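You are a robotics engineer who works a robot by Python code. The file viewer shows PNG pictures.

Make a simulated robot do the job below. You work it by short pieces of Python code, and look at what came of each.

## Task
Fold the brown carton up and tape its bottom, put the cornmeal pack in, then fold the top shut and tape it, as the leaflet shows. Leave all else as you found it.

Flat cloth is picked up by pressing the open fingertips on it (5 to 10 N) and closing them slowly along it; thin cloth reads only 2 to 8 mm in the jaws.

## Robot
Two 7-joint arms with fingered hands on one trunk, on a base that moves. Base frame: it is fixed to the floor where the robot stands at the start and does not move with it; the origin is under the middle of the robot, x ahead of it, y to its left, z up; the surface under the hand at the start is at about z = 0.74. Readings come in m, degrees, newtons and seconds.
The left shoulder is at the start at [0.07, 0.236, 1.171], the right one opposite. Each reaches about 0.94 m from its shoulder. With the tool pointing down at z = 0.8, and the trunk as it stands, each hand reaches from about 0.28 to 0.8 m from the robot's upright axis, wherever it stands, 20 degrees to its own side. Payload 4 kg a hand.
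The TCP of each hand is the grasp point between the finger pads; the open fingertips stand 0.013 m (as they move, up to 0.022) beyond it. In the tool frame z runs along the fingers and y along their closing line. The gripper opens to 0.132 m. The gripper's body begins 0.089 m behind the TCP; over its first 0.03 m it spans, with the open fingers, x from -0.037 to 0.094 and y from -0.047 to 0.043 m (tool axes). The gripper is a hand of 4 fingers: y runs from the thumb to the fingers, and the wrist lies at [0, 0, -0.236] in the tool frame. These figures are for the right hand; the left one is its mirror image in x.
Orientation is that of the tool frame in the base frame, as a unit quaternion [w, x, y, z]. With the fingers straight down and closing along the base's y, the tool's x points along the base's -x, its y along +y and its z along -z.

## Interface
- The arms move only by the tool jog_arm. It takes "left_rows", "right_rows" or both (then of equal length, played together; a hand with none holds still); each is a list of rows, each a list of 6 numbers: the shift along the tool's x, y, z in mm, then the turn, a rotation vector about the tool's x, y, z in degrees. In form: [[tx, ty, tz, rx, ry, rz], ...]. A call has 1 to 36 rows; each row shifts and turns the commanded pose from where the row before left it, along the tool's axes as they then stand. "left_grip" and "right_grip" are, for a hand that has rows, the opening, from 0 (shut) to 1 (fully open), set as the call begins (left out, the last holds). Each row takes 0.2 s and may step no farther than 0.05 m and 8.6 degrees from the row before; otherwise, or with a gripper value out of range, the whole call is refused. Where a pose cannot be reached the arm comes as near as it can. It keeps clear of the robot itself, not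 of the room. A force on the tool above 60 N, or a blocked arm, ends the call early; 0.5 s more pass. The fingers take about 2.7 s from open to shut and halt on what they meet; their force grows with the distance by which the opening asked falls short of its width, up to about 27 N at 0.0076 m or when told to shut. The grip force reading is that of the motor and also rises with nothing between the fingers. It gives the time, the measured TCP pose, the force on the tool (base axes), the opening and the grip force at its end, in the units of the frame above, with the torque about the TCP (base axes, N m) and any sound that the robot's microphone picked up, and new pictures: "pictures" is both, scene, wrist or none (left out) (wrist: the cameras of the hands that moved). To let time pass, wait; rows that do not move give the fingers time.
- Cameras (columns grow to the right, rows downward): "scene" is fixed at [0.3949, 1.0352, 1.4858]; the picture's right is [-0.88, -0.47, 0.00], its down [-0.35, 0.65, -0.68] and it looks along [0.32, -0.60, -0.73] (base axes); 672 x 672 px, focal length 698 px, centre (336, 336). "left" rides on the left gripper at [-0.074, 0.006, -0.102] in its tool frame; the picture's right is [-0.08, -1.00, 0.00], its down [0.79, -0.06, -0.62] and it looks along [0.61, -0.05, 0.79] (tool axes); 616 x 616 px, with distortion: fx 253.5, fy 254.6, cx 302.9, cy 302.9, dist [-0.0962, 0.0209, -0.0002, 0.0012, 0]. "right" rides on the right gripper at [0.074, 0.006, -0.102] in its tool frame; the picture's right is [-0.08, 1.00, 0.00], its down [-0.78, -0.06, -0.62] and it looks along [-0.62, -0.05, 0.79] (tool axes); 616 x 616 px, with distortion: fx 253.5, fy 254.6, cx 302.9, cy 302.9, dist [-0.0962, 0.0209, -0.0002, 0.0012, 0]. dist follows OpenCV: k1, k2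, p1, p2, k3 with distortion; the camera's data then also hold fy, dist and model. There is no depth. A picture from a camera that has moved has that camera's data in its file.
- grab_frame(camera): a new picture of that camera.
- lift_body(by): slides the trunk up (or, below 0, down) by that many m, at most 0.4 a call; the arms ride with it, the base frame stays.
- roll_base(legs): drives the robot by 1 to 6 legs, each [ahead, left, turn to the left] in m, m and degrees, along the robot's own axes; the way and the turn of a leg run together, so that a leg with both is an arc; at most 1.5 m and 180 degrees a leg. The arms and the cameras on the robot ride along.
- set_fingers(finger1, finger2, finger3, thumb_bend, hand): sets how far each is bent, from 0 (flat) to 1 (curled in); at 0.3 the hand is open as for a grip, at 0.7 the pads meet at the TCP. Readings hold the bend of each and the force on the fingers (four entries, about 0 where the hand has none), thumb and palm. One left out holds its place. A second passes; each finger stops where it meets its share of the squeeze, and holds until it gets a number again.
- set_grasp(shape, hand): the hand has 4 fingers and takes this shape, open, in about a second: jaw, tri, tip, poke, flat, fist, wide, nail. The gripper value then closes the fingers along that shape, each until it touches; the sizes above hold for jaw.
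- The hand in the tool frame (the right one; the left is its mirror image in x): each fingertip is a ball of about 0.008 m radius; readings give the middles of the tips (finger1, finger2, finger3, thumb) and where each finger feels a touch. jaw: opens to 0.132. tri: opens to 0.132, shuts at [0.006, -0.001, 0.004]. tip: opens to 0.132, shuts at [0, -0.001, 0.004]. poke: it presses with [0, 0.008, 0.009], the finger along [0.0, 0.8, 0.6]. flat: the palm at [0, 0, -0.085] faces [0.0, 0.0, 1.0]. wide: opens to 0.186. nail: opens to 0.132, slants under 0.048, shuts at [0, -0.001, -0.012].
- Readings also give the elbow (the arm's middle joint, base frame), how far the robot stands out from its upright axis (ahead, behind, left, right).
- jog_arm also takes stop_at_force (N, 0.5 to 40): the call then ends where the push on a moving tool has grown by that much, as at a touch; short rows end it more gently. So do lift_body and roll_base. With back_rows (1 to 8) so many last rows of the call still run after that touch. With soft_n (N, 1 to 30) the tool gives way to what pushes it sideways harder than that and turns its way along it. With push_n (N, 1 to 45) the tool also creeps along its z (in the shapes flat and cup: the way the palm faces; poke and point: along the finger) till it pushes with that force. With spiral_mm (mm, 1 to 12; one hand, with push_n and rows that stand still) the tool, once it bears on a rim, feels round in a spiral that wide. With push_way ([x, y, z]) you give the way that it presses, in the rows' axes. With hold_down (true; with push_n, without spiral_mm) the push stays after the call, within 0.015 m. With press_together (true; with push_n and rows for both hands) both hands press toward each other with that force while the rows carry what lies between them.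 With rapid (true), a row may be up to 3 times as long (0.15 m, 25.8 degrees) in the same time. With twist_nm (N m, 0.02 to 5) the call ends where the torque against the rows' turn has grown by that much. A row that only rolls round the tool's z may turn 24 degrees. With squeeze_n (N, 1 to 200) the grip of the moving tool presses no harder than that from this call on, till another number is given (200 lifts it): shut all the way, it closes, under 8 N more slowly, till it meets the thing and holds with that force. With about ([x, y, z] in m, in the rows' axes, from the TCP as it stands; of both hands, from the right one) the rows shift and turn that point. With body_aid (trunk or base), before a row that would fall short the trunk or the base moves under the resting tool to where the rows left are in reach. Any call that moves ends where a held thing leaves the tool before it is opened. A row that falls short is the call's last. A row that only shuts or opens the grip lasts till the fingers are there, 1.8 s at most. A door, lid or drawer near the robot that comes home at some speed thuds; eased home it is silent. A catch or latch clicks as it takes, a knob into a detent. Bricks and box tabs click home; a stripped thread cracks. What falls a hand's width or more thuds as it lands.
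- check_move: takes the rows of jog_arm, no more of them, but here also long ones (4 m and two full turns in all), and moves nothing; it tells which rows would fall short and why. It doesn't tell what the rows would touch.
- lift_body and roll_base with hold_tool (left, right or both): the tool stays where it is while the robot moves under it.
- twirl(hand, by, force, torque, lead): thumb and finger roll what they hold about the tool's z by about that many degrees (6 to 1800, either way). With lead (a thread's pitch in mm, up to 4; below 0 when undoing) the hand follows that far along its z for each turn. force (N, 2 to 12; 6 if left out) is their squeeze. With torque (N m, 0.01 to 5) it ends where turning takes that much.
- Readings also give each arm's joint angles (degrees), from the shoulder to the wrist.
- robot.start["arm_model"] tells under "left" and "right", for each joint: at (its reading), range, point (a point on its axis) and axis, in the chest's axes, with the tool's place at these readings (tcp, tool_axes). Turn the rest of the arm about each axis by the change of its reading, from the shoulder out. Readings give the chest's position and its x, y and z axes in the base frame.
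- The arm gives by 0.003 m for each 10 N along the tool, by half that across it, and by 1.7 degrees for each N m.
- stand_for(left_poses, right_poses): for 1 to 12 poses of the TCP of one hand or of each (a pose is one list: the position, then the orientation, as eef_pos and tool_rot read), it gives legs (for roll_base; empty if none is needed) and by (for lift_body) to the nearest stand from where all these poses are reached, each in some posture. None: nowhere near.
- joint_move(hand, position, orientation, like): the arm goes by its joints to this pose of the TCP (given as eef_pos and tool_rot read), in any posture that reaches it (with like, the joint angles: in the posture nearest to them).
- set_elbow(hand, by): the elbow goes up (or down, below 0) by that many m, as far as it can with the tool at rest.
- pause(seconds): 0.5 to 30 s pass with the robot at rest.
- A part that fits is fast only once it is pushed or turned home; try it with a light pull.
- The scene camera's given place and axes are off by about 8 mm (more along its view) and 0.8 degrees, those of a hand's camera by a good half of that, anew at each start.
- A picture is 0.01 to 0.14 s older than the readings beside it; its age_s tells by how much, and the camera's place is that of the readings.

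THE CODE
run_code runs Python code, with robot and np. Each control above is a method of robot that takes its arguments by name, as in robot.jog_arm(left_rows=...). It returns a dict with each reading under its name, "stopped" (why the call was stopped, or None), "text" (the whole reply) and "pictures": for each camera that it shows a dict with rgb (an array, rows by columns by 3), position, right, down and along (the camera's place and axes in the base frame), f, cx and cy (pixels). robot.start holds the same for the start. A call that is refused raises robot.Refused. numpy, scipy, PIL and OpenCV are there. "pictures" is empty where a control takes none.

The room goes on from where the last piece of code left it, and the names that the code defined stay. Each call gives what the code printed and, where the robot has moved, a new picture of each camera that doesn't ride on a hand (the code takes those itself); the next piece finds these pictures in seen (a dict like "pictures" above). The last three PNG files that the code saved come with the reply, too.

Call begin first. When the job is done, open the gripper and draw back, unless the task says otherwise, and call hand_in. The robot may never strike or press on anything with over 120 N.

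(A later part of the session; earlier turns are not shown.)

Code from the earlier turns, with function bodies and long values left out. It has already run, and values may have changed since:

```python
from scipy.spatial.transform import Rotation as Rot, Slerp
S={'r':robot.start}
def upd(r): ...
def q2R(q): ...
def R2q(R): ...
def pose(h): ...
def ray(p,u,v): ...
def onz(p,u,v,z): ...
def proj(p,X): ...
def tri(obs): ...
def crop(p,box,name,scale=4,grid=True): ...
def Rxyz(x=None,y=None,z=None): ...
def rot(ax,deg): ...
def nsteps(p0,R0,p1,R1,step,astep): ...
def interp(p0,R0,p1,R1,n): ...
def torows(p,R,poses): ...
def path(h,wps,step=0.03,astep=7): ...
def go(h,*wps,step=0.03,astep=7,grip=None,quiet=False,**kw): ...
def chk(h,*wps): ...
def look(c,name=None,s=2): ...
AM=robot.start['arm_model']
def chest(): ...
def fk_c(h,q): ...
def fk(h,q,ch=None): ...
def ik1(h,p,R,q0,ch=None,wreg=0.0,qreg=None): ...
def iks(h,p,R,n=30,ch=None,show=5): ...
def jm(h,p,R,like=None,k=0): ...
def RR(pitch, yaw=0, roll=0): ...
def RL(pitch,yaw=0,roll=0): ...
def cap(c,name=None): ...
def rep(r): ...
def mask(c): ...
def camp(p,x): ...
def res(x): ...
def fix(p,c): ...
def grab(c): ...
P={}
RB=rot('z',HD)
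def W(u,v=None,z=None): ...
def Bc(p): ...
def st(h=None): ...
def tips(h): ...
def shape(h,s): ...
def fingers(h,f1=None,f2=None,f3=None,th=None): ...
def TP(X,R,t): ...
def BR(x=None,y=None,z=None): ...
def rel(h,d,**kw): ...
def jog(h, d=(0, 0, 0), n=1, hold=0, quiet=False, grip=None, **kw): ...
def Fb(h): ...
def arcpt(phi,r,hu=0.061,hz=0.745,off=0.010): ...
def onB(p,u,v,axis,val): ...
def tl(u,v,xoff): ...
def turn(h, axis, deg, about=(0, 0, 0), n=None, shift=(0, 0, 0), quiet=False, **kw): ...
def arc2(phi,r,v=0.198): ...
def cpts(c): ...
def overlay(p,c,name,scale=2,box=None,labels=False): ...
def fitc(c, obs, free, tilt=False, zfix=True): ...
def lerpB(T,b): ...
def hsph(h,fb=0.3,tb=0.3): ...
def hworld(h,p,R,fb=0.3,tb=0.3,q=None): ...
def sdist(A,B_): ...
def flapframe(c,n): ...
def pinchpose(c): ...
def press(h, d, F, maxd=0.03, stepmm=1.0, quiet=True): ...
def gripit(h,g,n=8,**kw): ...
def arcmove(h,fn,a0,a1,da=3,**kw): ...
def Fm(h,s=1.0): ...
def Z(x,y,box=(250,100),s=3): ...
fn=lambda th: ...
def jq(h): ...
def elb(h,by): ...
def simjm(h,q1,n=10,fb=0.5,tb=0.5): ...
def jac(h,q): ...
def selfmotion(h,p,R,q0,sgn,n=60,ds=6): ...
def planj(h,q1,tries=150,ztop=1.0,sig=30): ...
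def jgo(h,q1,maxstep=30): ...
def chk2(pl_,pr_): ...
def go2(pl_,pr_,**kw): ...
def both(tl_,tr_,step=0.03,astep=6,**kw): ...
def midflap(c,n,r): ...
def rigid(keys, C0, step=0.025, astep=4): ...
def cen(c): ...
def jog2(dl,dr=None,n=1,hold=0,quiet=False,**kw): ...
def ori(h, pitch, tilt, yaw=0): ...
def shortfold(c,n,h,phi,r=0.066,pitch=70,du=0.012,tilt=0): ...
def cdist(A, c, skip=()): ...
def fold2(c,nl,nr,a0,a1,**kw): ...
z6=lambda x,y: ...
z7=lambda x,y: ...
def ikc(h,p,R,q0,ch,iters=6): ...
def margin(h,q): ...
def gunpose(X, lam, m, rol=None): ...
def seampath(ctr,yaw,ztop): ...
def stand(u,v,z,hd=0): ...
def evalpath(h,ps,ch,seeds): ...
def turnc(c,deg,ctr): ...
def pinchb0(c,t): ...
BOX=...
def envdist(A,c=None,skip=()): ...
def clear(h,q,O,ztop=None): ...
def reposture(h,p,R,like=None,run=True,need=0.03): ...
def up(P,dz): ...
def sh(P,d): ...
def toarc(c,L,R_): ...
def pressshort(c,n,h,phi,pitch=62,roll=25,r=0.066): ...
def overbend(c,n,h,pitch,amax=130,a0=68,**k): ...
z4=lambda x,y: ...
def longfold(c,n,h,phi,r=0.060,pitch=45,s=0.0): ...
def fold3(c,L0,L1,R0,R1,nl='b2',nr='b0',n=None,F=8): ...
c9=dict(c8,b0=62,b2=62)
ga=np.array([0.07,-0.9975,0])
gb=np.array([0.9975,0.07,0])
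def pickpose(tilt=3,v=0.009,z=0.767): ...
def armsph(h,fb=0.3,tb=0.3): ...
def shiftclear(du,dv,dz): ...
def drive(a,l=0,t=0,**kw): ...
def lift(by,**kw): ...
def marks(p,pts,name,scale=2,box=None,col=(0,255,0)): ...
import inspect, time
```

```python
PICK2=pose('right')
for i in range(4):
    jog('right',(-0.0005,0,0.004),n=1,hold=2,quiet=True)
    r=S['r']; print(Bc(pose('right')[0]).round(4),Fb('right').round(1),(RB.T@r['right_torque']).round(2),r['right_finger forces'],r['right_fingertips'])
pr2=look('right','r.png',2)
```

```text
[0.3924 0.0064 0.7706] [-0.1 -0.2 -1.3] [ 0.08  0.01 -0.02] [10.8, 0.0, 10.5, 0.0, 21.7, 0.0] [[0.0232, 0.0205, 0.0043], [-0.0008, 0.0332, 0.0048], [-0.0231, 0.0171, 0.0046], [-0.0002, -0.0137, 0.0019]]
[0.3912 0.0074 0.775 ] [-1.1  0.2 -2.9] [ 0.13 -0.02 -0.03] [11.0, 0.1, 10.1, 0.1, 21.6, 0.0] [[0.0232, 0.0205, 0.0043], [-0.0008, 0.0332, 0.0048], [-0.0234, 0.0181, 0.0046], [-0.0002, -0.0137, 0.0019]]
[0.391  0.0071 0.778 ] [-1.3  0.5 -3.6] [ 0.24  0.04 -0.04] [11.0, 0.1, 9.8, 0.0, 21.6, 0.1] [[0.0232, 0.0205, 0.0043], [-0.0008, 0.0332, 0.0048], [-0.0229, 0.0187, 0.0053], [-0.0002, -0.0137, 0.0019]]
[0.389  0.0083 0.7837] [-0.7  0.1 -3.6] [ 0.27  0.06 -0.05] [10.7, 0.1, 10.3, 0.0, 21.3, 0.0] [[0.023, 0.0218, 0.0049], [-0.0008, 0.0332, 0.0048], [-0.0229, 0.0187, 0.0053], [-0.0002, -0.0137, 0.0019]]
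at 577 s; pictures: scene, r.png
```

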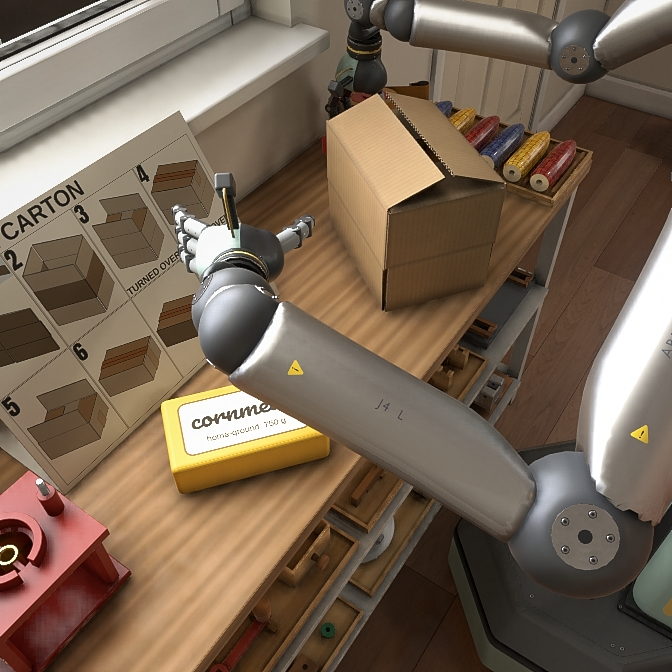

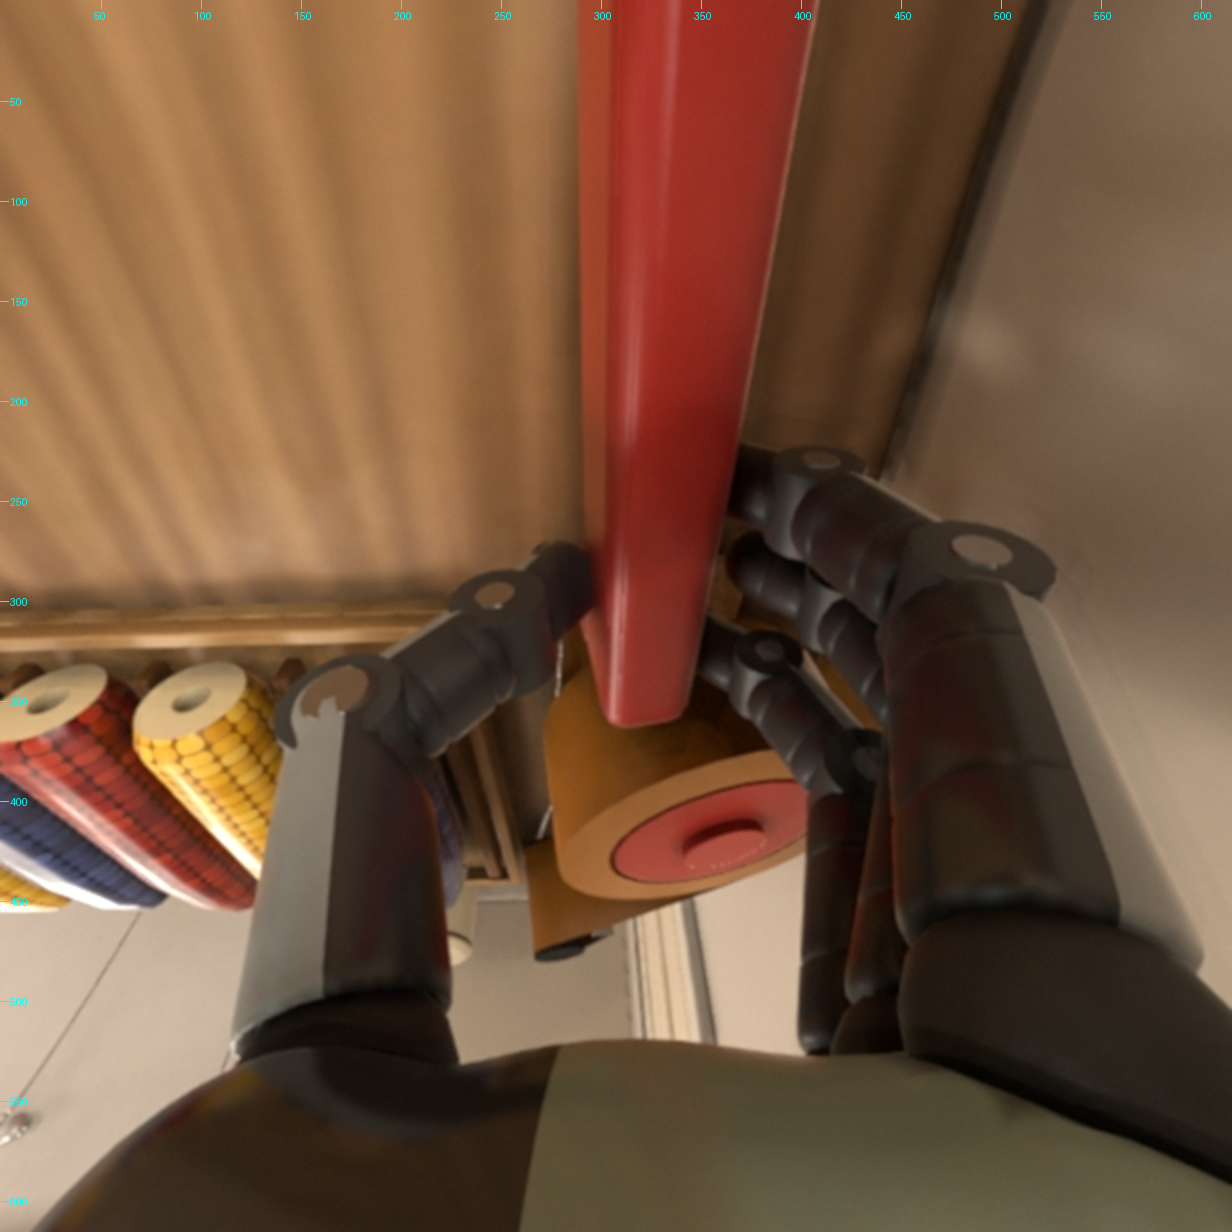

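```python
go('right',(PICK2[0]+[0,0,0.003],PICK2[1]),step=0.005)
gripit('right',0.36)
jog('right',(0,0,-0.002),hold=1)
pr3=look('right','r.png',2)
print({k:Bc(v).round(3) for k,v in P.items()})
print(ga,gb)
```

```text
right B [0.3929 0.0077 0.7706] z [ 0.06 -0.01 -1.  ] y [1.   0.07 0.06] F [-0.7 -0.3 -0.9] w 0.0278 gf 21.7 ff [10.8, 0.1, 10.9, 0.0, 23.0, 0.0]
right B [0.393  0.0077 0.7703] z [ 0.05 -0.   -1.  ] y [1.   0.07 0.05] F [ 0.2 -0.1  0.3] w 0.0479 gf 0.1 ff [0.0, 0.1, 0.0, 0.1, 0.0, 0.0]
right B [0.391  0.0073 0.768 ] z [ 0.05 -0.   -1.  ] y [1.   0.07 0.05] F [-0.3 -0.1 -0.6] w 0.0479 gf 0.1 ff [0.1, 0.0, 0.1, 0.0, 0.0, 0.1]
{'slotback': array([0.244, 0.242, 0.756]), 'slotbackin': array([0.16 , 0.24 , 0.757]), 'slotfrontin': array([0.061, 0.238, 0.755]), 'slotfront': array([-0.024,  0.236,  0.758]), 'D': array([0.249, 0.002, 0.755]), 'A': array([0.245, 0.407, 0.747]), 'B': array([-0.023,  0.405,  0.754]), 'C': array([-0.024,  0.007,  0.761]), 'rollc': array([ 0.421, -0.084,  0.799]), 'roller': array([ 0.368, -0.19 ,  0.798]), 'blade': array([ 0.391, -0.179,  0.795]), 'traycorner': array([ 0.343, -0.026,  0.752]), 'benchcorner': array([ 0.47 , -0.211,  0.741]), 'leaflet': array([0.263, 0.418, 0.746])}
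[ 0.07   -0.9975  0.    ] [0.9975 0.07   0.    ]
at 581 s; pictures: scene, r.png
```

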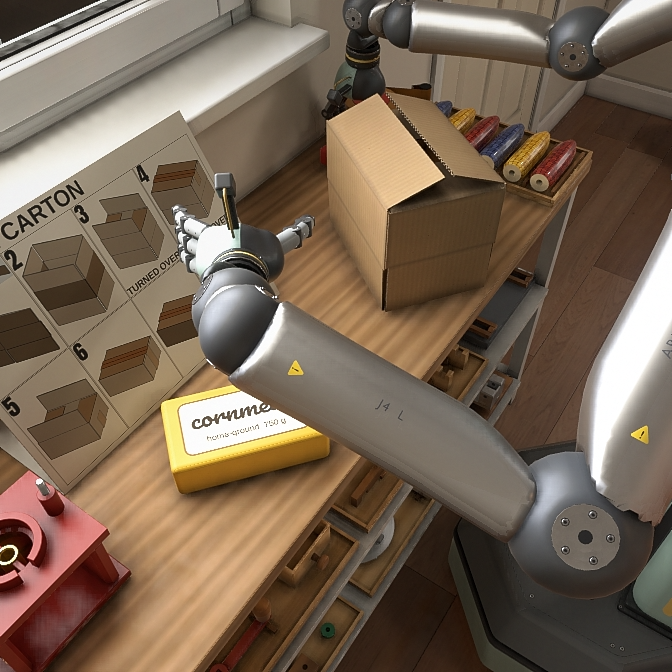

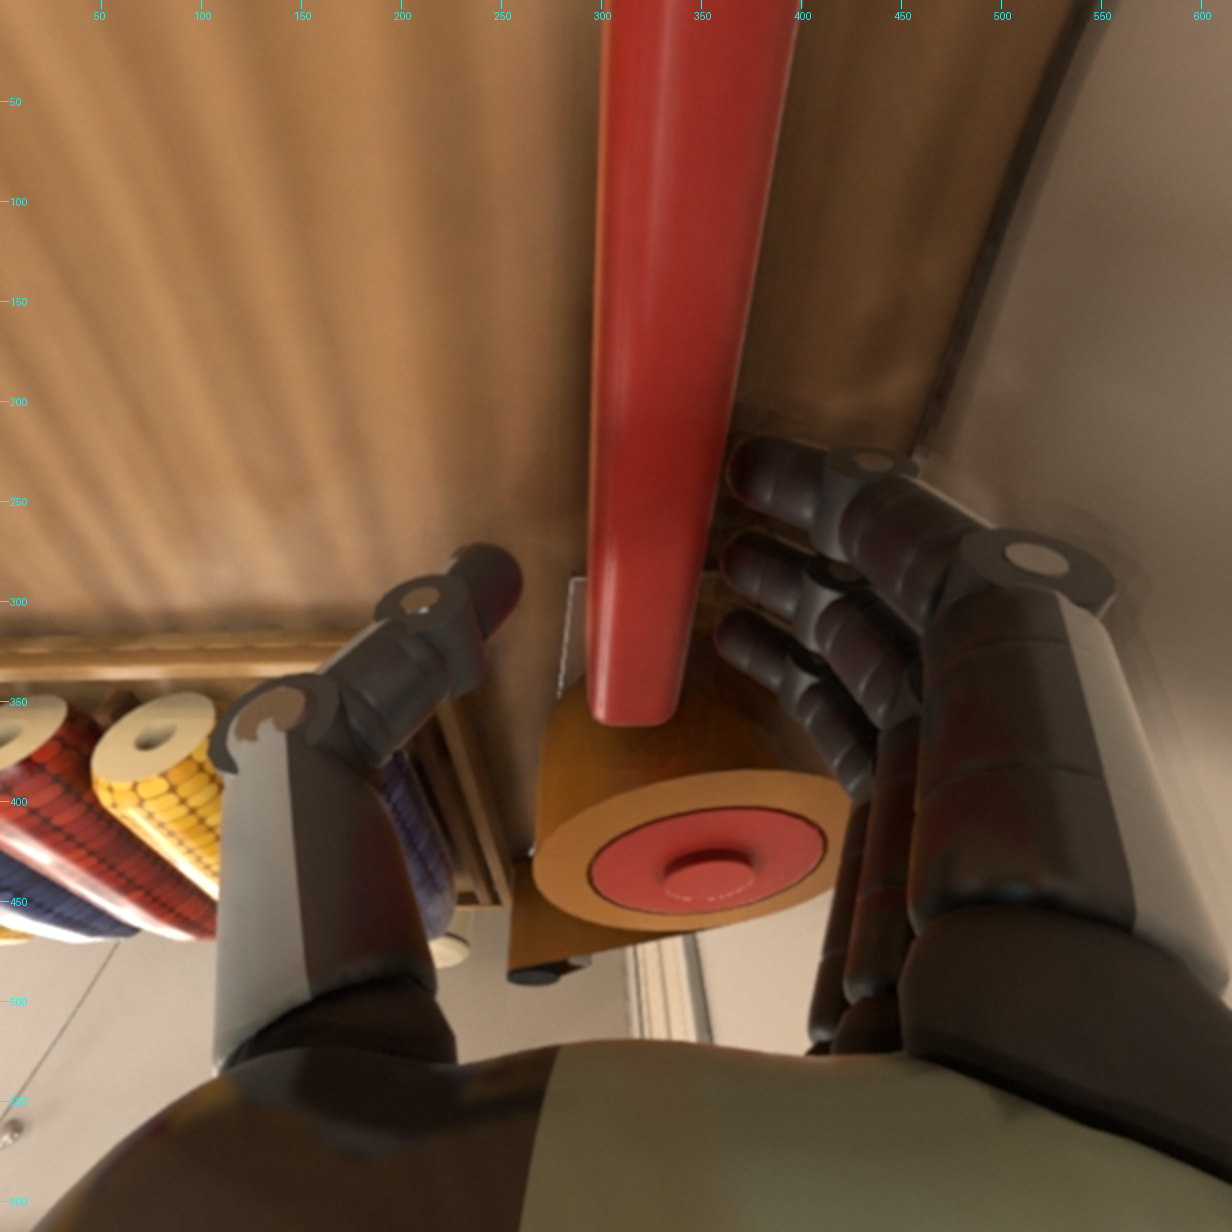

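```python
for uv in [(535,2),(497,110),(458,222)]: print('back edge',onB(pr3,*uv,2,0.739).round(3))
for uv in [(5,322),(180,318),(258,453)]: print('tray',onB(pr3,*uv,2,0.752).round(3))
for nm,uv,z in [('plate corner',(286,288),0.742),('plate',(279,348),0.742),('plate far',(258,429),0.742),('hub',(354,440),0.80),('roller',(267,489),0.798),('blade',(291,481),0.795),('handle end l',(296,358),0.781),('handle end r',(338,358),0.781),('h l',(305,2),0.781),('h r',(397,2),0.781)]: print(nm,onB(pr3,*uv,2,z).round(3))
ps=grab('scene'); overlay(ps,c9,'s.png',4,(300,70,540,330),labels=True)
pl=grab('left'); overlay(pl,c9,'l.png',4,(340,80,616,380),labels=True)
crop(pr3,(230,400,330,500),'r.png',10)
```

```text
back edge [0.474 0.106 0.739]
back edge [0.476 0.076 0.739]
back edge [0.475 0.026 0.739]
tray [ 0.205 -0.024  0.752]
tray [ 0.319 -0.024  0.752]
tray [ 0.342 -0.221  0.752]
plate corner [ 0.382 -0.012  0.742]
plate [ 0.375 -0.063  0.742]
plate far [ 0.346 -0.185  0.742]
hub [ 0.42  -0.083  0.8  ]
roller [ 0.358 -0.181  0.798]
blade [ 0.379 -0.171  0.795]
handle end l [ 0.387 -0.028  0.781]
handle end r [ 0.408 -0.029  0.781]
h l [0.391 0.094 0.781]
h r [0.412 0.094 0.781]
at 581 s; pictures: s.png, l.png, r.png
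```

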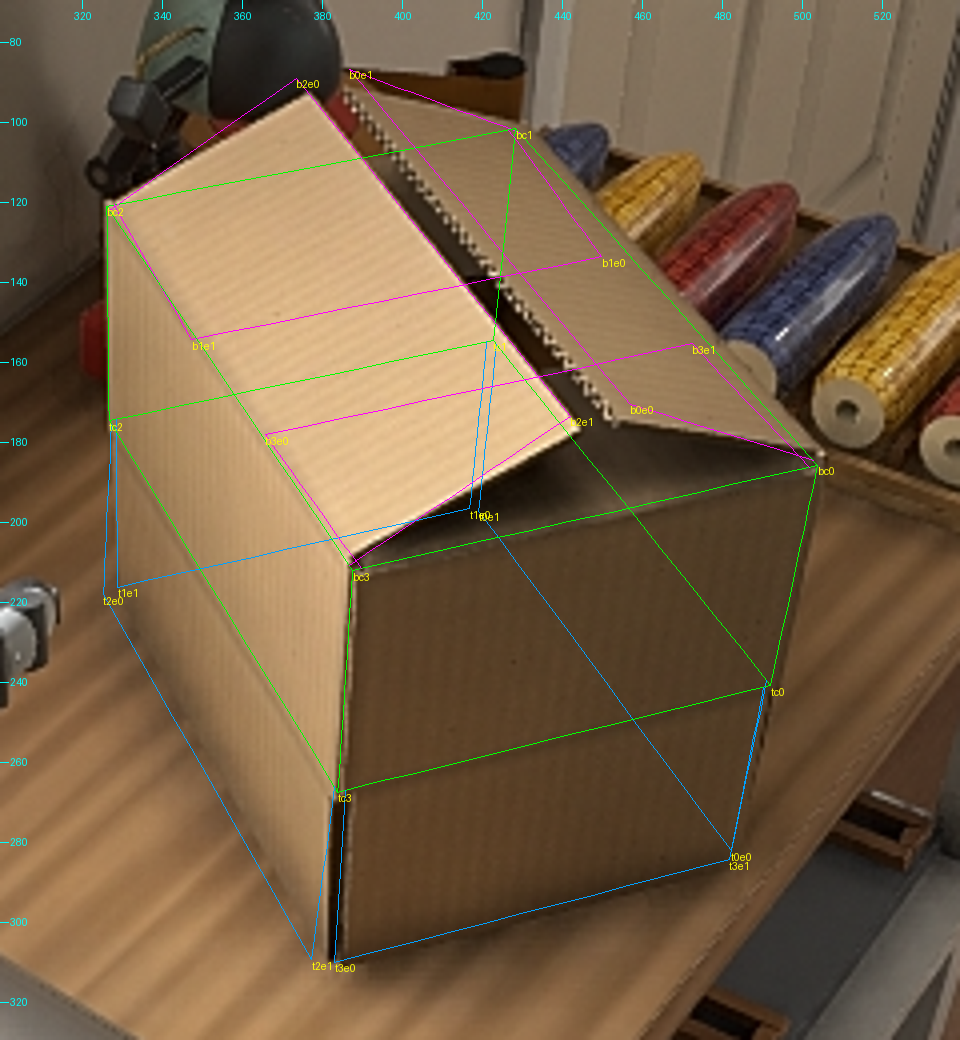

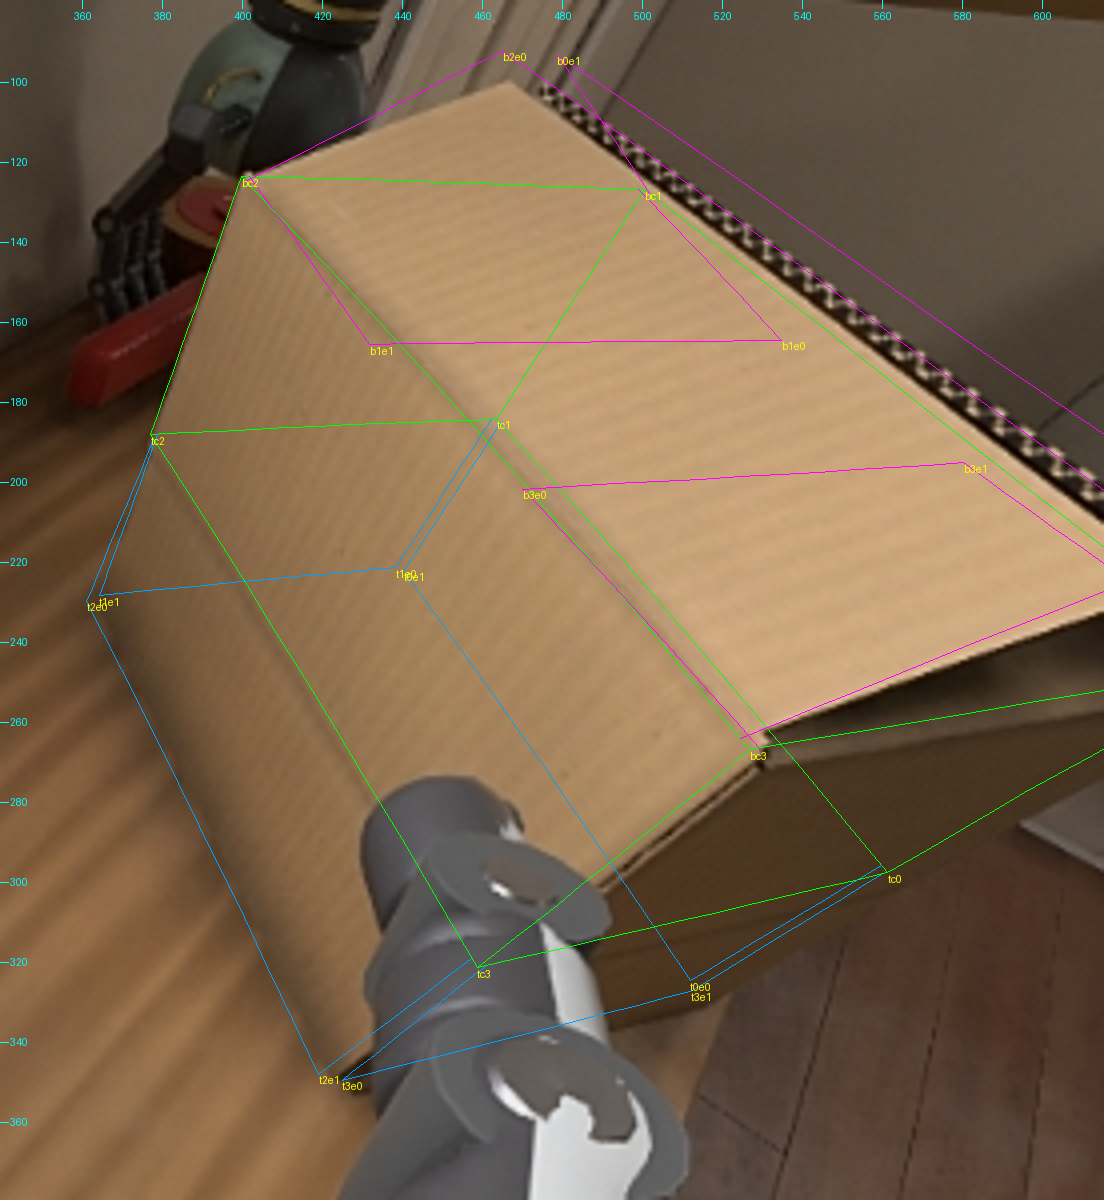

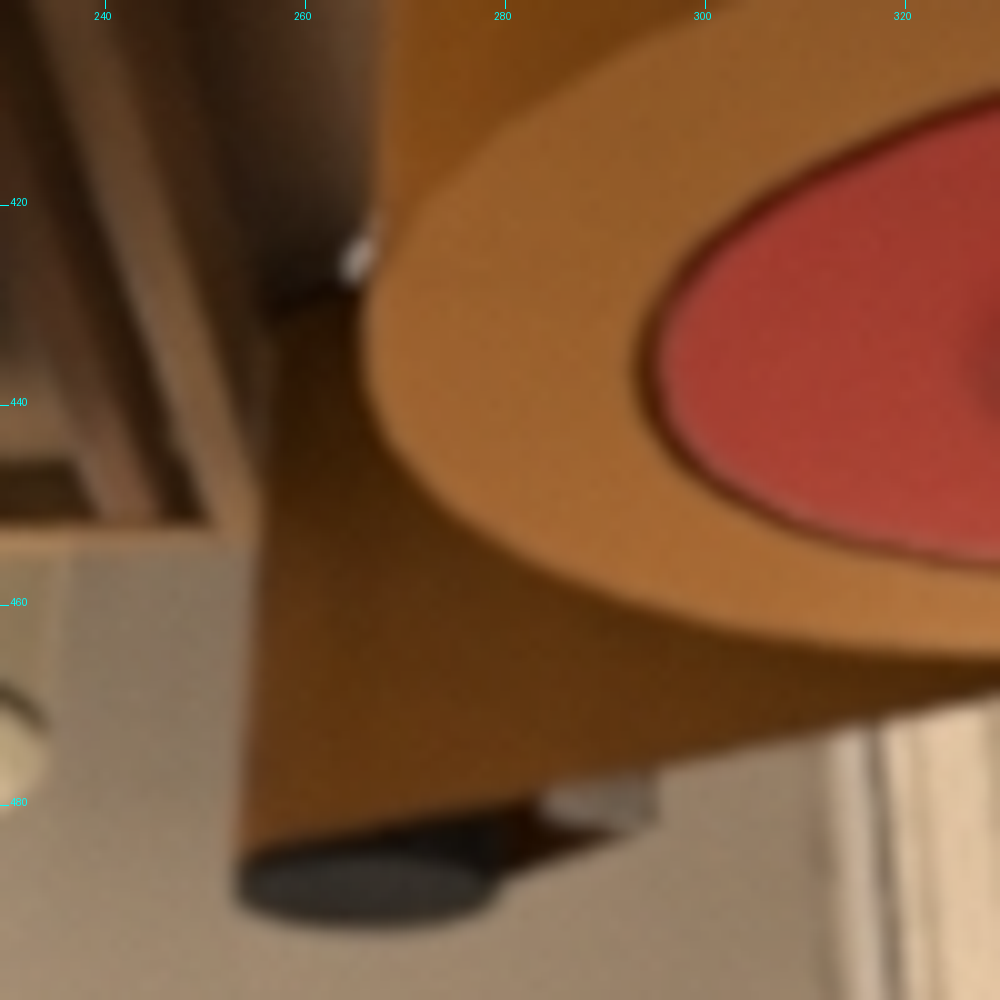

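```python
GAM=30.
GROL=np.array([-0.101,-0.059]); GBL=np.array([-0.089,-0.038])
def g2t(ab,gam=None,z=0.004):
    g=np.radians(GAM if gam is None else gam); return np.array([ab[0]*np.cos(g)+ab[1]*np.sin(g),ab[1]*np.cos(g)-ab[0]*np.sin(g),z])
def gp(X,lam,m): return gunpose(X,lam-GAM,m,g2t(GROL))
def seam2(ctr,yaw,ztop):
    m=np.array([np.cos(np.radians(yaw)),np.sin(np.radians(yaw)),0]); c=np.array([ctr[0],ctr[1],ztop])
    keys=[(-0.134,-0.05,-25),(-0.134,0,-18),(-0.12,0.012,5),(-0.06,0.012,25),(0.0,0.012,35),(0.04,0.012,50),(0.12,0.012,65),(0.134,0,85),(0.134,-0.055,100),(0.134,-0.055,60),(0.134,-0.055,25)]
    return [gp(c+m*s+[0,0,dz],lam,m) for s,dz,lam in keys]
t0=time.time()
for yaw in (125,135,145):
  for (su,sv,sz) in [(-0.42,0.2,1.44),(-0.42,0.3,1.44),(-0.42,0.4,1.44),(-0.42,0.3,1.3),(-0.42,0.3,1.15),(-0.52,0.3,1.3),(-0.52,0.3,1.15),(-0.33,0.3,1.44)]:
    ps_=seam2((0.17,0.28),yaw,0.9275); ch=stand(su,sv,sz)
    seeds=[q for _,q in [s[:2] for s in iks('right',*ps_[0],n=12,ch=ch,show=0)[:4]]]
    if not seeds: print(yaw,su,sv,sz,'none'); continue
    qs,ms=evalpath('right',ps_,ch,seeds)
    print(yaw,su,sv,sz,np.round(ms),qs[0].round(),qs[8].round())
print(time.time()-t0)
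```

```text
125 -0.42 0.2 1.44 [15.  2.  6.  8. 10. 14. 14. 13.  4. 16. 22.] [ 38.  -8.  96.  18. -57. -46.  60.] [  3. -19. -59.  40.  30.  31.  29.]
125 -0.42 0.3 1.44 [  20.   11.    1. -137.  -92. -114. -102.  -88.  -41.  -66.  -78.] [ 44.  -3. 119.  23. -45. -69.  46.] [ 11. -22.  63.   3. -72.  -3. -83.]
125 -0.42 0.4 1.44 [  17.   19.    9.   -1.  -55. -101. -128. -166. -198.  -89.  -70.] [ 49.  10. 128.  19.  -3. -78.   9.] [  37.  -22.   88.   44.   83. -114. -171.]
125 -0.42 0.3 1.3 [ 19.  18.   4. -59. -82.   1.  10.   6.  -5.   6.   3.] [  37.   47.  -70.   76.   22.   18. -153.] [  69.  -22. -141.   88.  -83. -112. -126.]
125 -0.42 0.3 1.15 [ 17.  19.   3. -19. -34. -34.   5.   7.   8.  16.   7.] [  33.   55.  -47.   97.    1.    5. -155.] [  97.  -15. -129.  118.  -46. -101. -164.]
125 -0.52 0.3 1.3 [ 34.  30.  13.  -5. -48. -67. -24. -37. -57. -79. -50.] [  52.   31.  -84.   44.   27.   27. -138.] [  75.  -22. -146.   84.  -83. -107. -117.]
125 -0.52 0.3 1.15 [ 29.  28.  12.   6. -10. -26. -11.   3. -19. -11. -67.] [  60.   46.  -76.   73.   10.   13. -143.] [ 113.  -22. -146.  109.   -9.  -84. -171.]
125 -0.33 0.3 1.44 [  12.    2.  -17.  -92. -145. -138. -181. -231. -264. -146.  -99.] [  57.  -11.  125.   60.   44. -100.  -39.] [  32.  -22.   87.   32.   83. -114. -171.]
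135 -0.42 0.2 1.44 none
135 -0.42 0.3 1.44 none
135 -0.42 0.4 1.44 none
135 -0.42 0.3 1.3 [  21.   22.    5.  -42.  -90. -103.    3.    2.  -14.   -6.  -24.] [  45.   40.  -73.   61.   15.   32. -151.] [  74.  -21. -146.   99.  -82. -114. -123.]
135 -0.42 0.3 1.15 [ 16.  19.   4. -11. -42. -57. -22.   5.   5.   9.   2.] [  43.   49.  -50.   84.   -9.   19. -156.] [ 103.  -18. -136.  125.  -56. -106. -145.]
135 -0.52 0.3 1.3 none
135 -0.52 0.3 1.15 [  43.   38.   21.    6.  -13.  -48.  -43.  -32.  -45.  -22. -108.] [  70.   36.  -92.   52.   19.   30. -129.] [ 118.  -22. -146.  119.  -13.  -88. -167.]
135 -0.33 0.3 1.44 [  18.    4.    1.  -76. -130. -158. -148. -122.  -49.  -95. -167.] [ 42.  -5. 119.  28. -61. -82.  60.] [  1. -22.  77.   4. -83. -30. -85.]
145 -0.42 0.2 1.44 none
145 -0.42 0.3 1.44 none
145 -0.42 0.4 1.44 none
145 -0.42 0.3 1.3 [  35.   33.   16.  -19.  -86. -127.  -24.  -25.  -50.  -43.  -61.] [  54.   28.  -86.   37.   24.   49. -137.] [  79.  -19. -146.  110.  -83. -114. -121.]
145 -0.42 0.3 1.15 [15. 12. 18. 25. 22. 12.  2.  3. 11.  7. 11.] [ 44.  17.   3.  53. -68.   6. 157.] [ -7.  24. -46. 133.  -5. -19.  33.]
145 -0.52 0.3 1.3 none
145 -0.52 0.3 1.15 none
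145 -0.33 0.3 1.44 [  22.    9.   -9.  -77. -116. -137. -160. -192. -214. -115. -131.] [ 51.  -1. 115.  24.  15. -86.  -6.] [  28.  -22.   73.   32.   83. -114. -171.]
62.373603105545044
at 581 s; pictures: none, as the robot has not moved
```

```python
print({k:(np.round(v,3).tolist() if not isinstance(v,str) else v) for k,v in AM['right'].items()})
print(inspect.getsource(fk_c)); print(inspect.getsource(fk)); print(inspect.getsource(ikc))
print(AM['left']['range'])
```

```text
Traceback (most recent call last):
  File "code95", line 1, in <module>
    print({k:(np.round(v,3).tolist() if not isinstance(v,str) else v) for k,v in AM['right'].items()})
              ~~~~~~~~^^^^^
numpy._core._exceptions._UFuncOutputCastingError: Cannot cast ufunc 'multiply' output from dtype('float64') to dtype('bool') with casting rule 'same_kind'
at 581 s; pictures: none, as the robot has not moved
```

```python
def bfk(h,Q):
    m=AM[h]; N=len(Q); R=np.tile(np.eye(3),(N,1,1)); t=np.zeros((N,3)); pts=[];axs=[]
    for i in range(7):
        a=np.array(m['axis'][i]);a=a/np.linalg.norm(a); c=np.array(m['point'][i])
        pts.append(R@c+t); axs.append(R@a)
        th=np.radians(Q[:,i]-m['at'][i]); K=np.array([[0,-a[2],a[1]],[a[2],0,-a[0]],[-a[1],a[0],0]])
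        Ri=np.eye(3)+np.sin(th)[:,None,None]*K+(1-np.cos(th))[:,None,None]*(K@K)
        t=np.einsum('nij,nj->ni',R,c-Ri@c)+t; R=R@Ri
    return R@np.array(m['tcp'])+t,R@np.array(m['tool_axes']).T,np.stack(pts,1),np.stack(axs,1)
def bik(h,Pc,Rc,Q,iters=10,kn=1.0):
    # targets in chest axes
    rg=np.array(AM[h]['range']); Q=Q.copy()
    for it in range(iters+1):
        p,R,pts,ax=bfk(h,Q); e=np.c_[Pc-p,0.25*Rot.from_matrix(Rc@R.transpose(0,2,1)).as_rotvec()]
        if it==iters: break
        J=np.concatenate([np.cross(ax,p[:,None]-pts),0.25*ax],2).transpose(0,2,1)
        n=np.linalg.norm(e,axis=1,keepdims=True); e=e*np.minimum(1,0.12/(n+1e-9))
        Ji=J.transpose(0,2,1)@np.linalg.inv(J@J.transpose(0,2,1)+2e-5*np.eye(6))
        dq=np.degrees(np.einsum('nij,nj->ni',Ji,e))
        if it<iters-2 and kn:
            g=(1/(Q-rg[:,0]+4)**2-1/(rg[:,1]-Q+4)**2)*3000*kn; v=g-np.einsum('nij,nj->ni',Ji@J,g)
            dq+=v*np.minimum(1,2.5*kn/(np.abs(v).max(1,keepdims=True)+1e-9))
        dq*=np.minimum(1,25/(np.abs(dq).max(1,keepdims=True)+1e-9))
        Q=np.clip(Q+dq,rg[:,0],rg[:,1])
    err=np.linalg.norm(e,axis=1); mg=np.minimum(Q-rg[:,0],rg[:,1]-Q).min(1)
    return Q,np.where(err<0.002,mg,-err*1000),pts
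def bsearch(h,PB,RBs,stands,rs,seeds=None):
    # PB (N,K,3), RBs (N,K,3,3) in bench axes; stands (N,4): u,v,z,heading
    N,K=PB.shape[:2]; C=Rot.from_euler('z',stands[:,3:4],degrees=True).as_matrix(); rg=np.array(AM[h]['range'])
    Pc=np.einsum('nji,nkj->nki',C,PB-stands[:,None,:3]); Rc=np.einsum('nji,nkjl->nkil',C,RBs)
    Q=rs.uniform(rg[:,0]*0.6,rg[:,1]*0.7,(N,7)) if seeds is None else seeds
    Q,m,_=bik(h,Pc[:,0],Rc[:,0],Q,35,2.0); Qs=[];M=[];PT=[]
    for k in range(K):
        Q,m,pts=bik(h,Pc[:,k],Rc[:,k],Q,6); Qs.append(Q); M.append(m); PT.append(np.einsum('nij,nkj->nki',C,pts)+stands[:,None,:3])
    return np.stack(Qs,1),np.stack(M,1),np.stack(PT,1)
KEYS=np.array([(-0.134,-0.05,-25),(-0.134,0,-18),(-0.12,0.012,5),(-0.06,0.012,25),(0.0,0.012,35),(0.04,0.012,50),(0.12,0.012,65),(0.134,0,85),(0.134,-0.055,100),(0.134,-0.055,60),(0.134,-0.055,25)])
def dens(Kk,n=2): return np.array([Kk[i]+(Kk[i+1]-Kk[i])*t for i in range(len(Kk)-1) for t in np.arange(n)/n]+[Kk[-1]])
def bseam(ctr,yaw,gam,ztop,keys):
    N=len(yaw); m=np.c_[np.cos(np.radians(yaw)),np.sin(np.radians(yaw)),np.zeros(N)][:,None]; k=np.array([0,0,1.])
    l=np.radians(keys[None,:,2]-gam[:,None])[...,None]; x=k*np.cos(l)+m*np.sin(l); y=k*np.sin(l)-m*np.cos(l); z=np.cross(x,y)
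    X=np.array([ctr[0],ctr[1],ztop])+m*keys[None,:,0:1]+k*keys[None,:,1:2]; g=np.radians(gam)[:,None,None]
    tx=GROL[0]*np.cos(g)+GROL[1]*np.sin(g); ty=GROL[1]*np.cos(g)-GROL[0]*np.sin(g)
    return X-x*tx-y*ty,np.stack([x,y,z],-1)
rs=np.random.RandomState(1); N=9000; t0=time.time()
yaw=rs.uniform(90,160,N); gam=rs.uniform(0,45,N)
stands=np.c_[rs.uniform(-0.65,-0.32,N),rs.uniform(-0.3,0.7,N),rs.uniform(0.95,1.45,N),rs.uniform(-40,60,N)]
PB,RBs=bseam((0.17,0.27),yaw,gam,0.9275,dens(KEYS))
Qs,M,PT=bsearch('right',PB,RBs,stands,rs); sc=M.min(1); print(time.time()-t0)
for i in np.argsort(-sc)[:25]: print(round(sc[i]),'yaw',round(yaw[i]),'gam',round(gam[i]),stands[i].round(2),Qs[i,0].round(),Qs[i,16].round(),'elbow z',PT[i,:,3,2].min().round(2))
```

```text
18.286205768585205
40 yaw 138 gam 16 [-0.6  -0.21  0.95 58.2 ] [ 52.  19.  45.  74. -40. -41. 132.] [ 73.  28. -76.  82.  24. -59.  64.] elbow z 0.77
36 yaw 138 gam 3 [-0.61  0.03  1.09 32.77] [ 42.  25.  17.  60. -44.  -8. 135.] [ 47.  22. -73.  98.  39. -41.  27.] elbow z 0.83
35 yaw 101 gam 2 [-0.6   0.49  1.16  2.72] [ 32.  20.  31.  65. -46.  -9. 125.] [ 32.  16. -61.  92.  42. -29.  14.] elbow z 0.86
35 yaw 120 gam 1 [-0.61 -0.08  0.97 56.3 ] [ 30.  19.  48. 106. -35. -48. 132.] [ 87.  32. -97.  84.  17. -78.  73.] elbow z 0.7
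34 yaw 122 gam 10 [-0.64  0.02  1.21 51.65] [ 11.  19.  49.  82. -32. -10. 135.] [ 28.  13. -40.  75.  50. -21.  17.] elbow z 0.89
34 yaw 132 gam 23 [-0.63  0.02  1.17 43.62] [ 31.  20.  46.  64. -47. -14. 138.] [ 28.  17. -49.  88.  41. -26.  32.] elbow z 0.87
34 yaw 98 gam 29 [-0.62  0.54  1.29 16.65] [ 22.  31.  52.  42. -49.   7. 136.] [ 10.  13. -27.  82.  33.  -5.  36.] elbow z 0.95
33 yaw 120 gam 23 [-0.6   0.28  1.32 26.89] [ 20.  29.  32.  45. -46.  16. 137.] [  6.  12. -37.  84.  33.  -0.  28.] elbow z 0.98
33 yaw 158 gam 1 [-0.46 -0.18  1.03 43.98] [ 47.  21.  10.  65. -47. -13. 139.] [ 65.  20. -89. 105.  38. -52.  37.] elbow z 0.81
32 yaw 118 gam 18 [-0.54  0.39  1.31  8.85] [ 28.  28.  12.  43. -45.  21. 137.] [  5.  14. -48.  92.  28.  -1.  22.] elbow z 0.97
32 yaw 108 gam 12 [-0.64  0.33  0.97  8.26] [ 47.  11.  29.  80. -46. -36. 140.] [ 82.  16. -94.  93.  25. -65.  72.] elbow z 0.76
31 yaw 112 gam 26 [-0.65  0.3   1.3  36.68] [ 14.  24.  62.  57. -50.   3. 136.] [  7.  12. -24.  83.  37.  -4.  29.] elbow z 0.96
31 yaw 133 gam 17 [-0.61 -0.1   1.24 52.64] [ 26.  17.  46.  63. -39.  -7. 128.] [ 31.   8. -47.  65.  44. -16.  31.] elbow z 0.92
31 yaw 127 gam 6 [-0.64 -0.03  1.01 48.15] [ 33.  26.  39.  86. -42. -32. 141.] [ 73.  32. -89.  90.  40. -65.  51.] elbow z 0.76
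31 yaw 116 gam 14 [-0.53  0.36  1.27  4.87] [ 24.  21.  14.  60. -43.   9. 138.] [ 12.  10. -59.  92.  35.  -9.  17.] elbow z 0.93
31 yaw 134 gam 2 [-0.59 -0.    1.18 46.82] [ 15.  27.  33.  77. -35.  -4. 136.] [ 25.  18. -51.  92.  47. -26.   8.] elbow z 0.87
31 yaw 132 gam 2 [-0.6   0.01  1.33 47.61] [ 15.  29.  27.  51. -29.  18. 126.] [ 19.   8. -42.  66.  42.  -2.  15.] elbow z 1.0
31 yaw 118 gam 3 [-0.62  0.36  0.98  5.71] [ 55.  23.  14.  57. -52. -16. 139.] [ 69.  26. -83. 108.  25. -55.  51.] elbow z 0.78
31 yaw 100 gam 13 [-0.42  0.59  1.44  1.86] [ 12.  35.   8.  33. -33.  46. 137.] [ -8.   8. -36.  76.  31.  22.  17.] elbow z 1.09
31 yaw 149 gam 39 [-0.57 -0.2   1.1  52.89] [ 55.  16.  55.  45. -49. -30. 132.] [ 40.  18. -53.  88.  31. -33.  57.] elbow z 0.82
30 yaw 135 gam 17 [-0.63 -0.12  1.07 39.06] [ 52.   8.  38.  55. -37. -26. 120.] [ 61.   7. -76.  67.  33. -41.  56.] elbow z 0.85
30 yaw 118 gam 6 [-0.57 -0.02  0.98 42.47] [ 27.  12.  32. 111. -29. -48. 138.] [  88.   16. -101.   82.   15.  -81.   82.] elbow z 0.69
30 yaw 128 gam 19 [-0.63  0.11  1.3  55.97] [  6.  31.  63.  53. -49.  11. 135.] [ -2.  14. -15.  92.  33.  -4.  22.] elbow z 0.96
30 yaw 140 gam 16 [-0.5  -0.08  1.31 58.88] [  4.  17.  45.  74. -38.   6. 138.] [  8.   7. -38.  82.  45.  -3.  18.] elbow z 0.96
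30 yaw 128 gam 29 [-0.59  0.08  1.3  46.77] [ 15.  18.  57.  63. -51.  -0. 139.] [  8.   9. -33.  83.  39.  -4.  31.] elbow z 0.95
at 581 s; pictures: none, as the robot has not moved
```

```python
def gunsph():
    # spheres in gun axes (a,b,depth), depth 0 = middle of the roll's width
    o=[[a,-0.0243,0.006,0.017] for a in np.linspace(0.06,0.175,6)]
    o+=[[0.032*np.cos(t),0.032*np.sin(t),0.003,0.031] for t in np.arange(6)*np.pi/3]
    o+=[[-0.095,-0.05,0.012,0.022],[-0.095,-0.05,-0.012,0.022],[-0.06,-0.035,0.012,0.022]]
    return np.array(o)
def envd(A):
    # A (...,4) -> min distance to wall, sill, leaflet
    X=A[...,:3]; d=[]
    for k in ('wall','sill'):
        lo,hi=BOX[k]; d.append(np.linalg.norm(X-np.clip(X,lo,hi),axis=-1)-A[...,3])
    o=np.array([0.263,0.418,0.742]); e1=np.array([0,0.44,0]); e2=np.array([0.151,0,0.271])
    s=np.clip((X-o)@e1/(e1@e1),0,1); t=np.clip((X-o)@e2/(e2@e2),0,1)
    d.append(np.linalg.norm(X-(o+s[...,None]*e1+t[...,None]*e2),axis=-1)-A[...,3])
    return np.min(d,0)
def armS(PT):
    # PT (...,7,3)
    f=[PT[...,4,:]+(PT[...,3,:]-PT[...,4,:])*t for t in np.linspace(0,1,6)]+[PT[...,3,:]+(PT[...,1,:]-PT[...,3,:])*t for t in (0.25,0.5,0.75)]
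    X=np.stack(f,-2); return np.concatenate([X,np.full(X.shape[:-1]+(1,),0.052)],-1)
def toW(Pp,Rr,A): 
    X=Pp[...,None,:]+np.einsum('...ij,kj->...ki',Rr,A[:,:3]); return np.concatenate([X,np.broadcast_to(A[:,3:],X.shape[:-1]+(1,))],-1)
def bleft(ctr,yaw,dl,pt,ztop):
    N=len(yaw); m=np.c_[np.cos(np.radians(yaw)),np.sin(np.radians(yaw)),np.zeros(N)]; n=np.c_[m[:,1],-m[:,0],m[:,2]]; c=np.array([ctr[0],ctr[1],ztop+0.008])
    R=Rot.from_euler('ZY',np.c_[yaw-180+dl,pt],degrees=True).as_matrix()@Rxyz(x=[0,0,-1],z=[1,0,0])
    p1=c+m*0.07-R@np.array([0.012,0,0.005]); p2=c+m*0.05+n*0.062-R@np.array([0,-0.0755,0.004])
    return np.stack([p1,p2],1),np.stack([R,R],1)
def joint(ctr,ztop,yaw,gam,stands,dl,pt,rs,thr=12):
    keys=dens(KEYS); PB,RBs=bseam(ctr,yaw,gam,ztop,keys); N=len(yaw)
    Qs,M,PT=bsearch('right',PB,RBs,stands,rs,np.array([30,20,30,60,-45,0,135.])+rs.normal(0,8,(N,7))); sc=M.min(1)
    PL,RLs=bleft(ctr,yaw,dl,pt,ztop); Ql,Ml,PTl=bsearch('left',PL,RLs,stands,rs,np.array([10,50,15,80,-50,15,130.])+rs.normal(0,25,(N,7)))
    out=[]; HS=hsph('right',0.36,0.36)[::2]; HL=np.vstack([hsph('left')[:36:2],hsph('left')[36:]]); G=gunsph()
    for i in np.where((sc>thr)&(Ml.min(1)>thr))[0]:
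        Gt=np.array([list(g2t(g[:2],gam[i],g[2]+0.004))+[g[3]] for g in G])
        A=np.concatenate([toW(PB[i],RBs[i],np.vstack([HS,Gt])),armS(PT[i])],1); B_=np.concatenate([toW(PL[i],RLs[i],HL),armS(PTl[i])],1)
        def dd(A,B_): A=A.reshape(-1,4); return (np.linalg.norm(A[:,None,:3]-B_[None,:,:3],axis=2)-A[:,None,3]-B_[None,:,3]).min()
        out.append((i,sc[i],Ml[i].min(),dd(A[:6],B_[0]),dd(A[5:],B_[1]),envd(A).min(),envd(B_).min()))
    return np.array(out),Qs,Ql,PT,PTl
rs=np.random.RandomState(2); N=12000; t0=time.time()
yaw=rs.uniform(110,155,N); gam=rs.uniform(15,35,N); hd=yaw-rs.uniform(95,145,N)
stands=np.c_[rs.uniform(-0.65,-0.35,N),rs.uniform(-0.1,0.55,N),rs.uniform(1.1,1.45,N),hd]
dl=rs.uniform(-25,15,N); pt=rs.uniform(40,80,N)
out,Qs,Ql,PT,PTl=joint((0.165,0.26),0.9275,yaw,gam,stands,dl,pt,rs); print(time.time()-t0,len(out))
score=np.min([out[:,1],out[:,2],out[:,3]*1000,out[:,4]*1500,out[:,5]*1000,out[:,6]*1000],0)
for o in out[np.argsort(-score)[:16]]:
    i=int(o[0]); print(o[1:3].round(),o[3:].round(3),'yaw',round(yaw[i]),'gam',round(gam[i]),stands[i].round(2),'dl,pt',round(dl[i]),round(pt[i]),Qs[i,0].round(),Qs[i,16].round(),Ql[i,1].round())
```

```text
31.426716566085815 439
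[31. 32.] [0.098 0.021 0.048 0.037] yaw 132 gam 28 [-0.4   0.26  1.41  4.87] dl,pt -20 44 [ 23.  19.  -4.  42. -46.  31. 140.] [ -7.   8. -59.  80.  24.  19.  24.] [ 52.  27. -62.  59. -52.   7. 121.]
[28. 32.] [0.111 0.02  0.071 0.049] yaw 126 gam 30 [-0.44  0.36  1.39  8.4 ] dl,pt 2 46 [ 22.  28.   5.  38. -49.  34. 143.] [-11.  13. -45.  89.  20.  17.  27.] [ 46.   9. -45.  57. -49. -22. 123.]
[28. 31.] [0.102 0.02  0.052 0.065] yaw 131 gam 26 [-0.4   0.27  1.42 20.32] dl,pt 6 49 [  3.  24.  20.  57. -48.  30. 140.] [-17.   8. -45.  85.  26.  23.  20.] [ 42.   8. -47.  62. -50. -27. 124.]
[28. 35.] [0.123 0.019 0.101 0.038] yaw 118 gam 29 [-0.4   0.41  1.37 -8.57] dl,pt 8 41 [ 24.  19.   2.  46. -50.  24. 142.] [ -6.  11. -58.  88.  22.  13.  25.] [ 28.  28. -34.  87. -44. -27. 133.]
[31. 34.] [0.109 0.021 0.099 0.028] yaw 119 gam 16 [ -0.35   0.38   1.41 -15.38] dl,pt -12 43 [ 23.  18. -16.  46. -40.  33. 134.] [ -6.   8. -67.  79.  25.  19.  13.] [ 28.  39. -38.  85. -50.  -9. 127.]
[29. 35.] [0.109 0.021 0.085 0.027] yaw 122 gam 16 [-0.36  0.36  1.44  8.18] dl,pt -12 42 [  1.  25.  11.  58. -41.  35. 134.] [-17.   8. -49.  81.  28.  27.  11.] [ 48.  13. -60.  55. -49.  -1. 117.]
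[27. 39.] [0.118 0.02  0.028 0.09 ] yaw 139 gam 18 [-0.41  0.25  1.41  8.25] dl,pt 6 43 [ 34.  25. -28.  29. -35.  48. 144.] [ -6.  15. -59.  85.  21.  19.  18.] [ 22.  22. -29.  86. -42. -32. 126.]
[27. 33.] [0.12  0.02  0.063 0.051] yaw 128 gam 23 [-0.47  0.24  1.38  8.31] dl,pt -1 42 [ 24.  18.   4.  44. -44.  24. 136.] [  2.   4. -60.  76.  31.  12.  25.] [ 51.  19. -48.  52. -51.  -4. 121.]
[31. 32.] [0.091 0.018 0.045 0.072] yaw 133 gam 26 [-0.37  0.3   1.43  9.6 ] dl,pt 7 54 [ 15.  27.  -2.  44. -46.  39. 140.] [-16.  12. -50.  84.  20.  26.  20.] [ 23.  11. -28.  82. -52. -47. 124.]
[26. 27.] [0.1   0.021 0.044 0.042] yaw 133 gam 28 [-0.46  0.15  1.32 11.34] dl,pt -18 45 [ 22.  11.  10.  60. -46.   9. 143.] [  6.   3. -67.  84.  34.   1.  27.] [ 73.  18. -80.  36. -57.  27. 122.]
[26. 25.] [0.079 0.02  0.057 0.052] yaw 130 gam 25 [-0.38  0.36  1.42 11.2 ] dl,pt 0 58 [ 11.  32.   5.  45. -48.  41. 141.] [-22.  16. -42.  91.  17.  25.  18.] [ 39.   3. -39.  66. -58. -44. 126.]
[25. 28.] [0.094 0.022 0.052 0.036] yaw 131 gam 25 [-0.41  0.19  1.32  7.91] dl,pt -25 41 [ 12.  11.   9.  74. -44.   8. 145.] [ -1.   4. -67.  89.  35.   4.  19.] [ 68.  29. -76.  55. -56.  25. 122.]
[26. 25.] [0.099 0.021 0.082 0.035] yaw 123 gam 18 [ -0.45   0.39   1.31 -14.57] dl,pt -20 42 [ 48.  16. -31.  28. -38.  37. 146.] [  9.  13. -70.  93.  22.   1.  23.] [ 56.  37. -54.  66. -57.   5. 130.]
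[25. 26.] [0.093 0.021 0.028 0.051] yaw 139 gam 24 [-0.4   0.13  1.35  6.27] dl,pt -22 49 [ 24.  11.  -5.  55. -43.  17. 140.] [  3.   2. -73.  80.  31.   7.  23.] [ 59.  41. -65.  68. -58.  10. 128.]
[25. 35.] [0.109 0.021 0.029 0.062] yaw 138 gam 21 [-0.38  0.27  1.43  3.71] dl,pt -12 42 [ 35.  22. -34.  27. -33.  51. 147.] [ -8.  14. -61.  82.  19.  23.  19.] [ 28.  29. -37.  79. -49. -15. 123.]
[24. 26.] [0.102 0.021 0.047 0.04 ] yaw 133 gam 22 [-0.43  0.13  1.27 12.75] dl,pt -18 42 [ 13.  10.  10.  82. -42.  -0. 147.] [  8.   1. -72.  91.  42.  -7.  16.] [ 74.  28. -76.  53. -58.  25. 127.]
at 581 s; pictures: none, as the robot has not moved
```

```python
jog('right',(0.004,0,0),hold=1,quiet=True)
rel('right',(-0.006,0,0.04),step=0.015)
rel('right',(-0.04,-0.02,0.03))
def where():
    x,y,hd=S['r']['robot x, y, heading']; b=Bc([x,y,0]); print('base at',b[:2].round(3),'hd',round(hd+6.63,1),'chest z',S['r']['chest position'][2]); return b[0],b[1],hd+6.63
def driveto(u,v,hd,**kw):
    u0,v0,h0=where(); a=np.radians((h0+hd)/2); d=np.array([u-u0,v-v0])
    drive(float(d@[np.cos(a),np.sin(a)]),float(d@[-np.sin(a),np.cos(a)]),float(hd-h0),**kw); where()
driveto(-0.40,0.29,5,hold_tool='right')
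st('right');st('left'); print(jq('right'),jq('left'))
```

```text
right B [0.3897 0.0073 0.8071] z [ 0.05 -0.01 -1.  ] y [1.   0.07 0.05] F [-0.1 -0.7  0.3] w 0.0479 gf 0.0 ff [0.0, 0.0, 0.1, 0.0, 0.1, 0.0]
right B [ 0.3496 -0.0131  0.8367] z [ 0.06 -0.   -1.  ] y [1.   0.08 0.06] F [0.3 0.8 0. ] w 0.0479 gf 0.0 ff [0.0, 0.0, 0.1, 0.1, 0.0, 0.0]
base at [-0.326  0.205] hd 0.2 chest z 1.2521
base [-0.4011  0.289   0.    ] -1.4
base at [-0.401  0.289] hd 5.2 chest z 1.2532
right B [ 0.3499 -0.0119  0.8381] z [ 0.06 -0.01 -1.  ] y [1.   0.08 0.06] F [-0.2  1.2  0.2] w 0.0479 gf 0.0 ff [0.0, 0.0, 0.1, 0.0, 0.0, 0.0]
left B [0.1174 0.6511 0.9609] z [ 0.66 -0.67 -0.34] y [ 0.71  0.7  -0.  ] F [ 0.4  1.  -0.6] w 0.1318 gf 0.0 ff [0.0, 0.0, 0.1, 0.1, 0.0, 0.1]
[ 49.5   9.    7.3  48.3   2.  -95.  -12.6] [ -6.5  50.   15.1 104.2 -57.7  15.5 130.6]
at 587 s; pictures: scene
```

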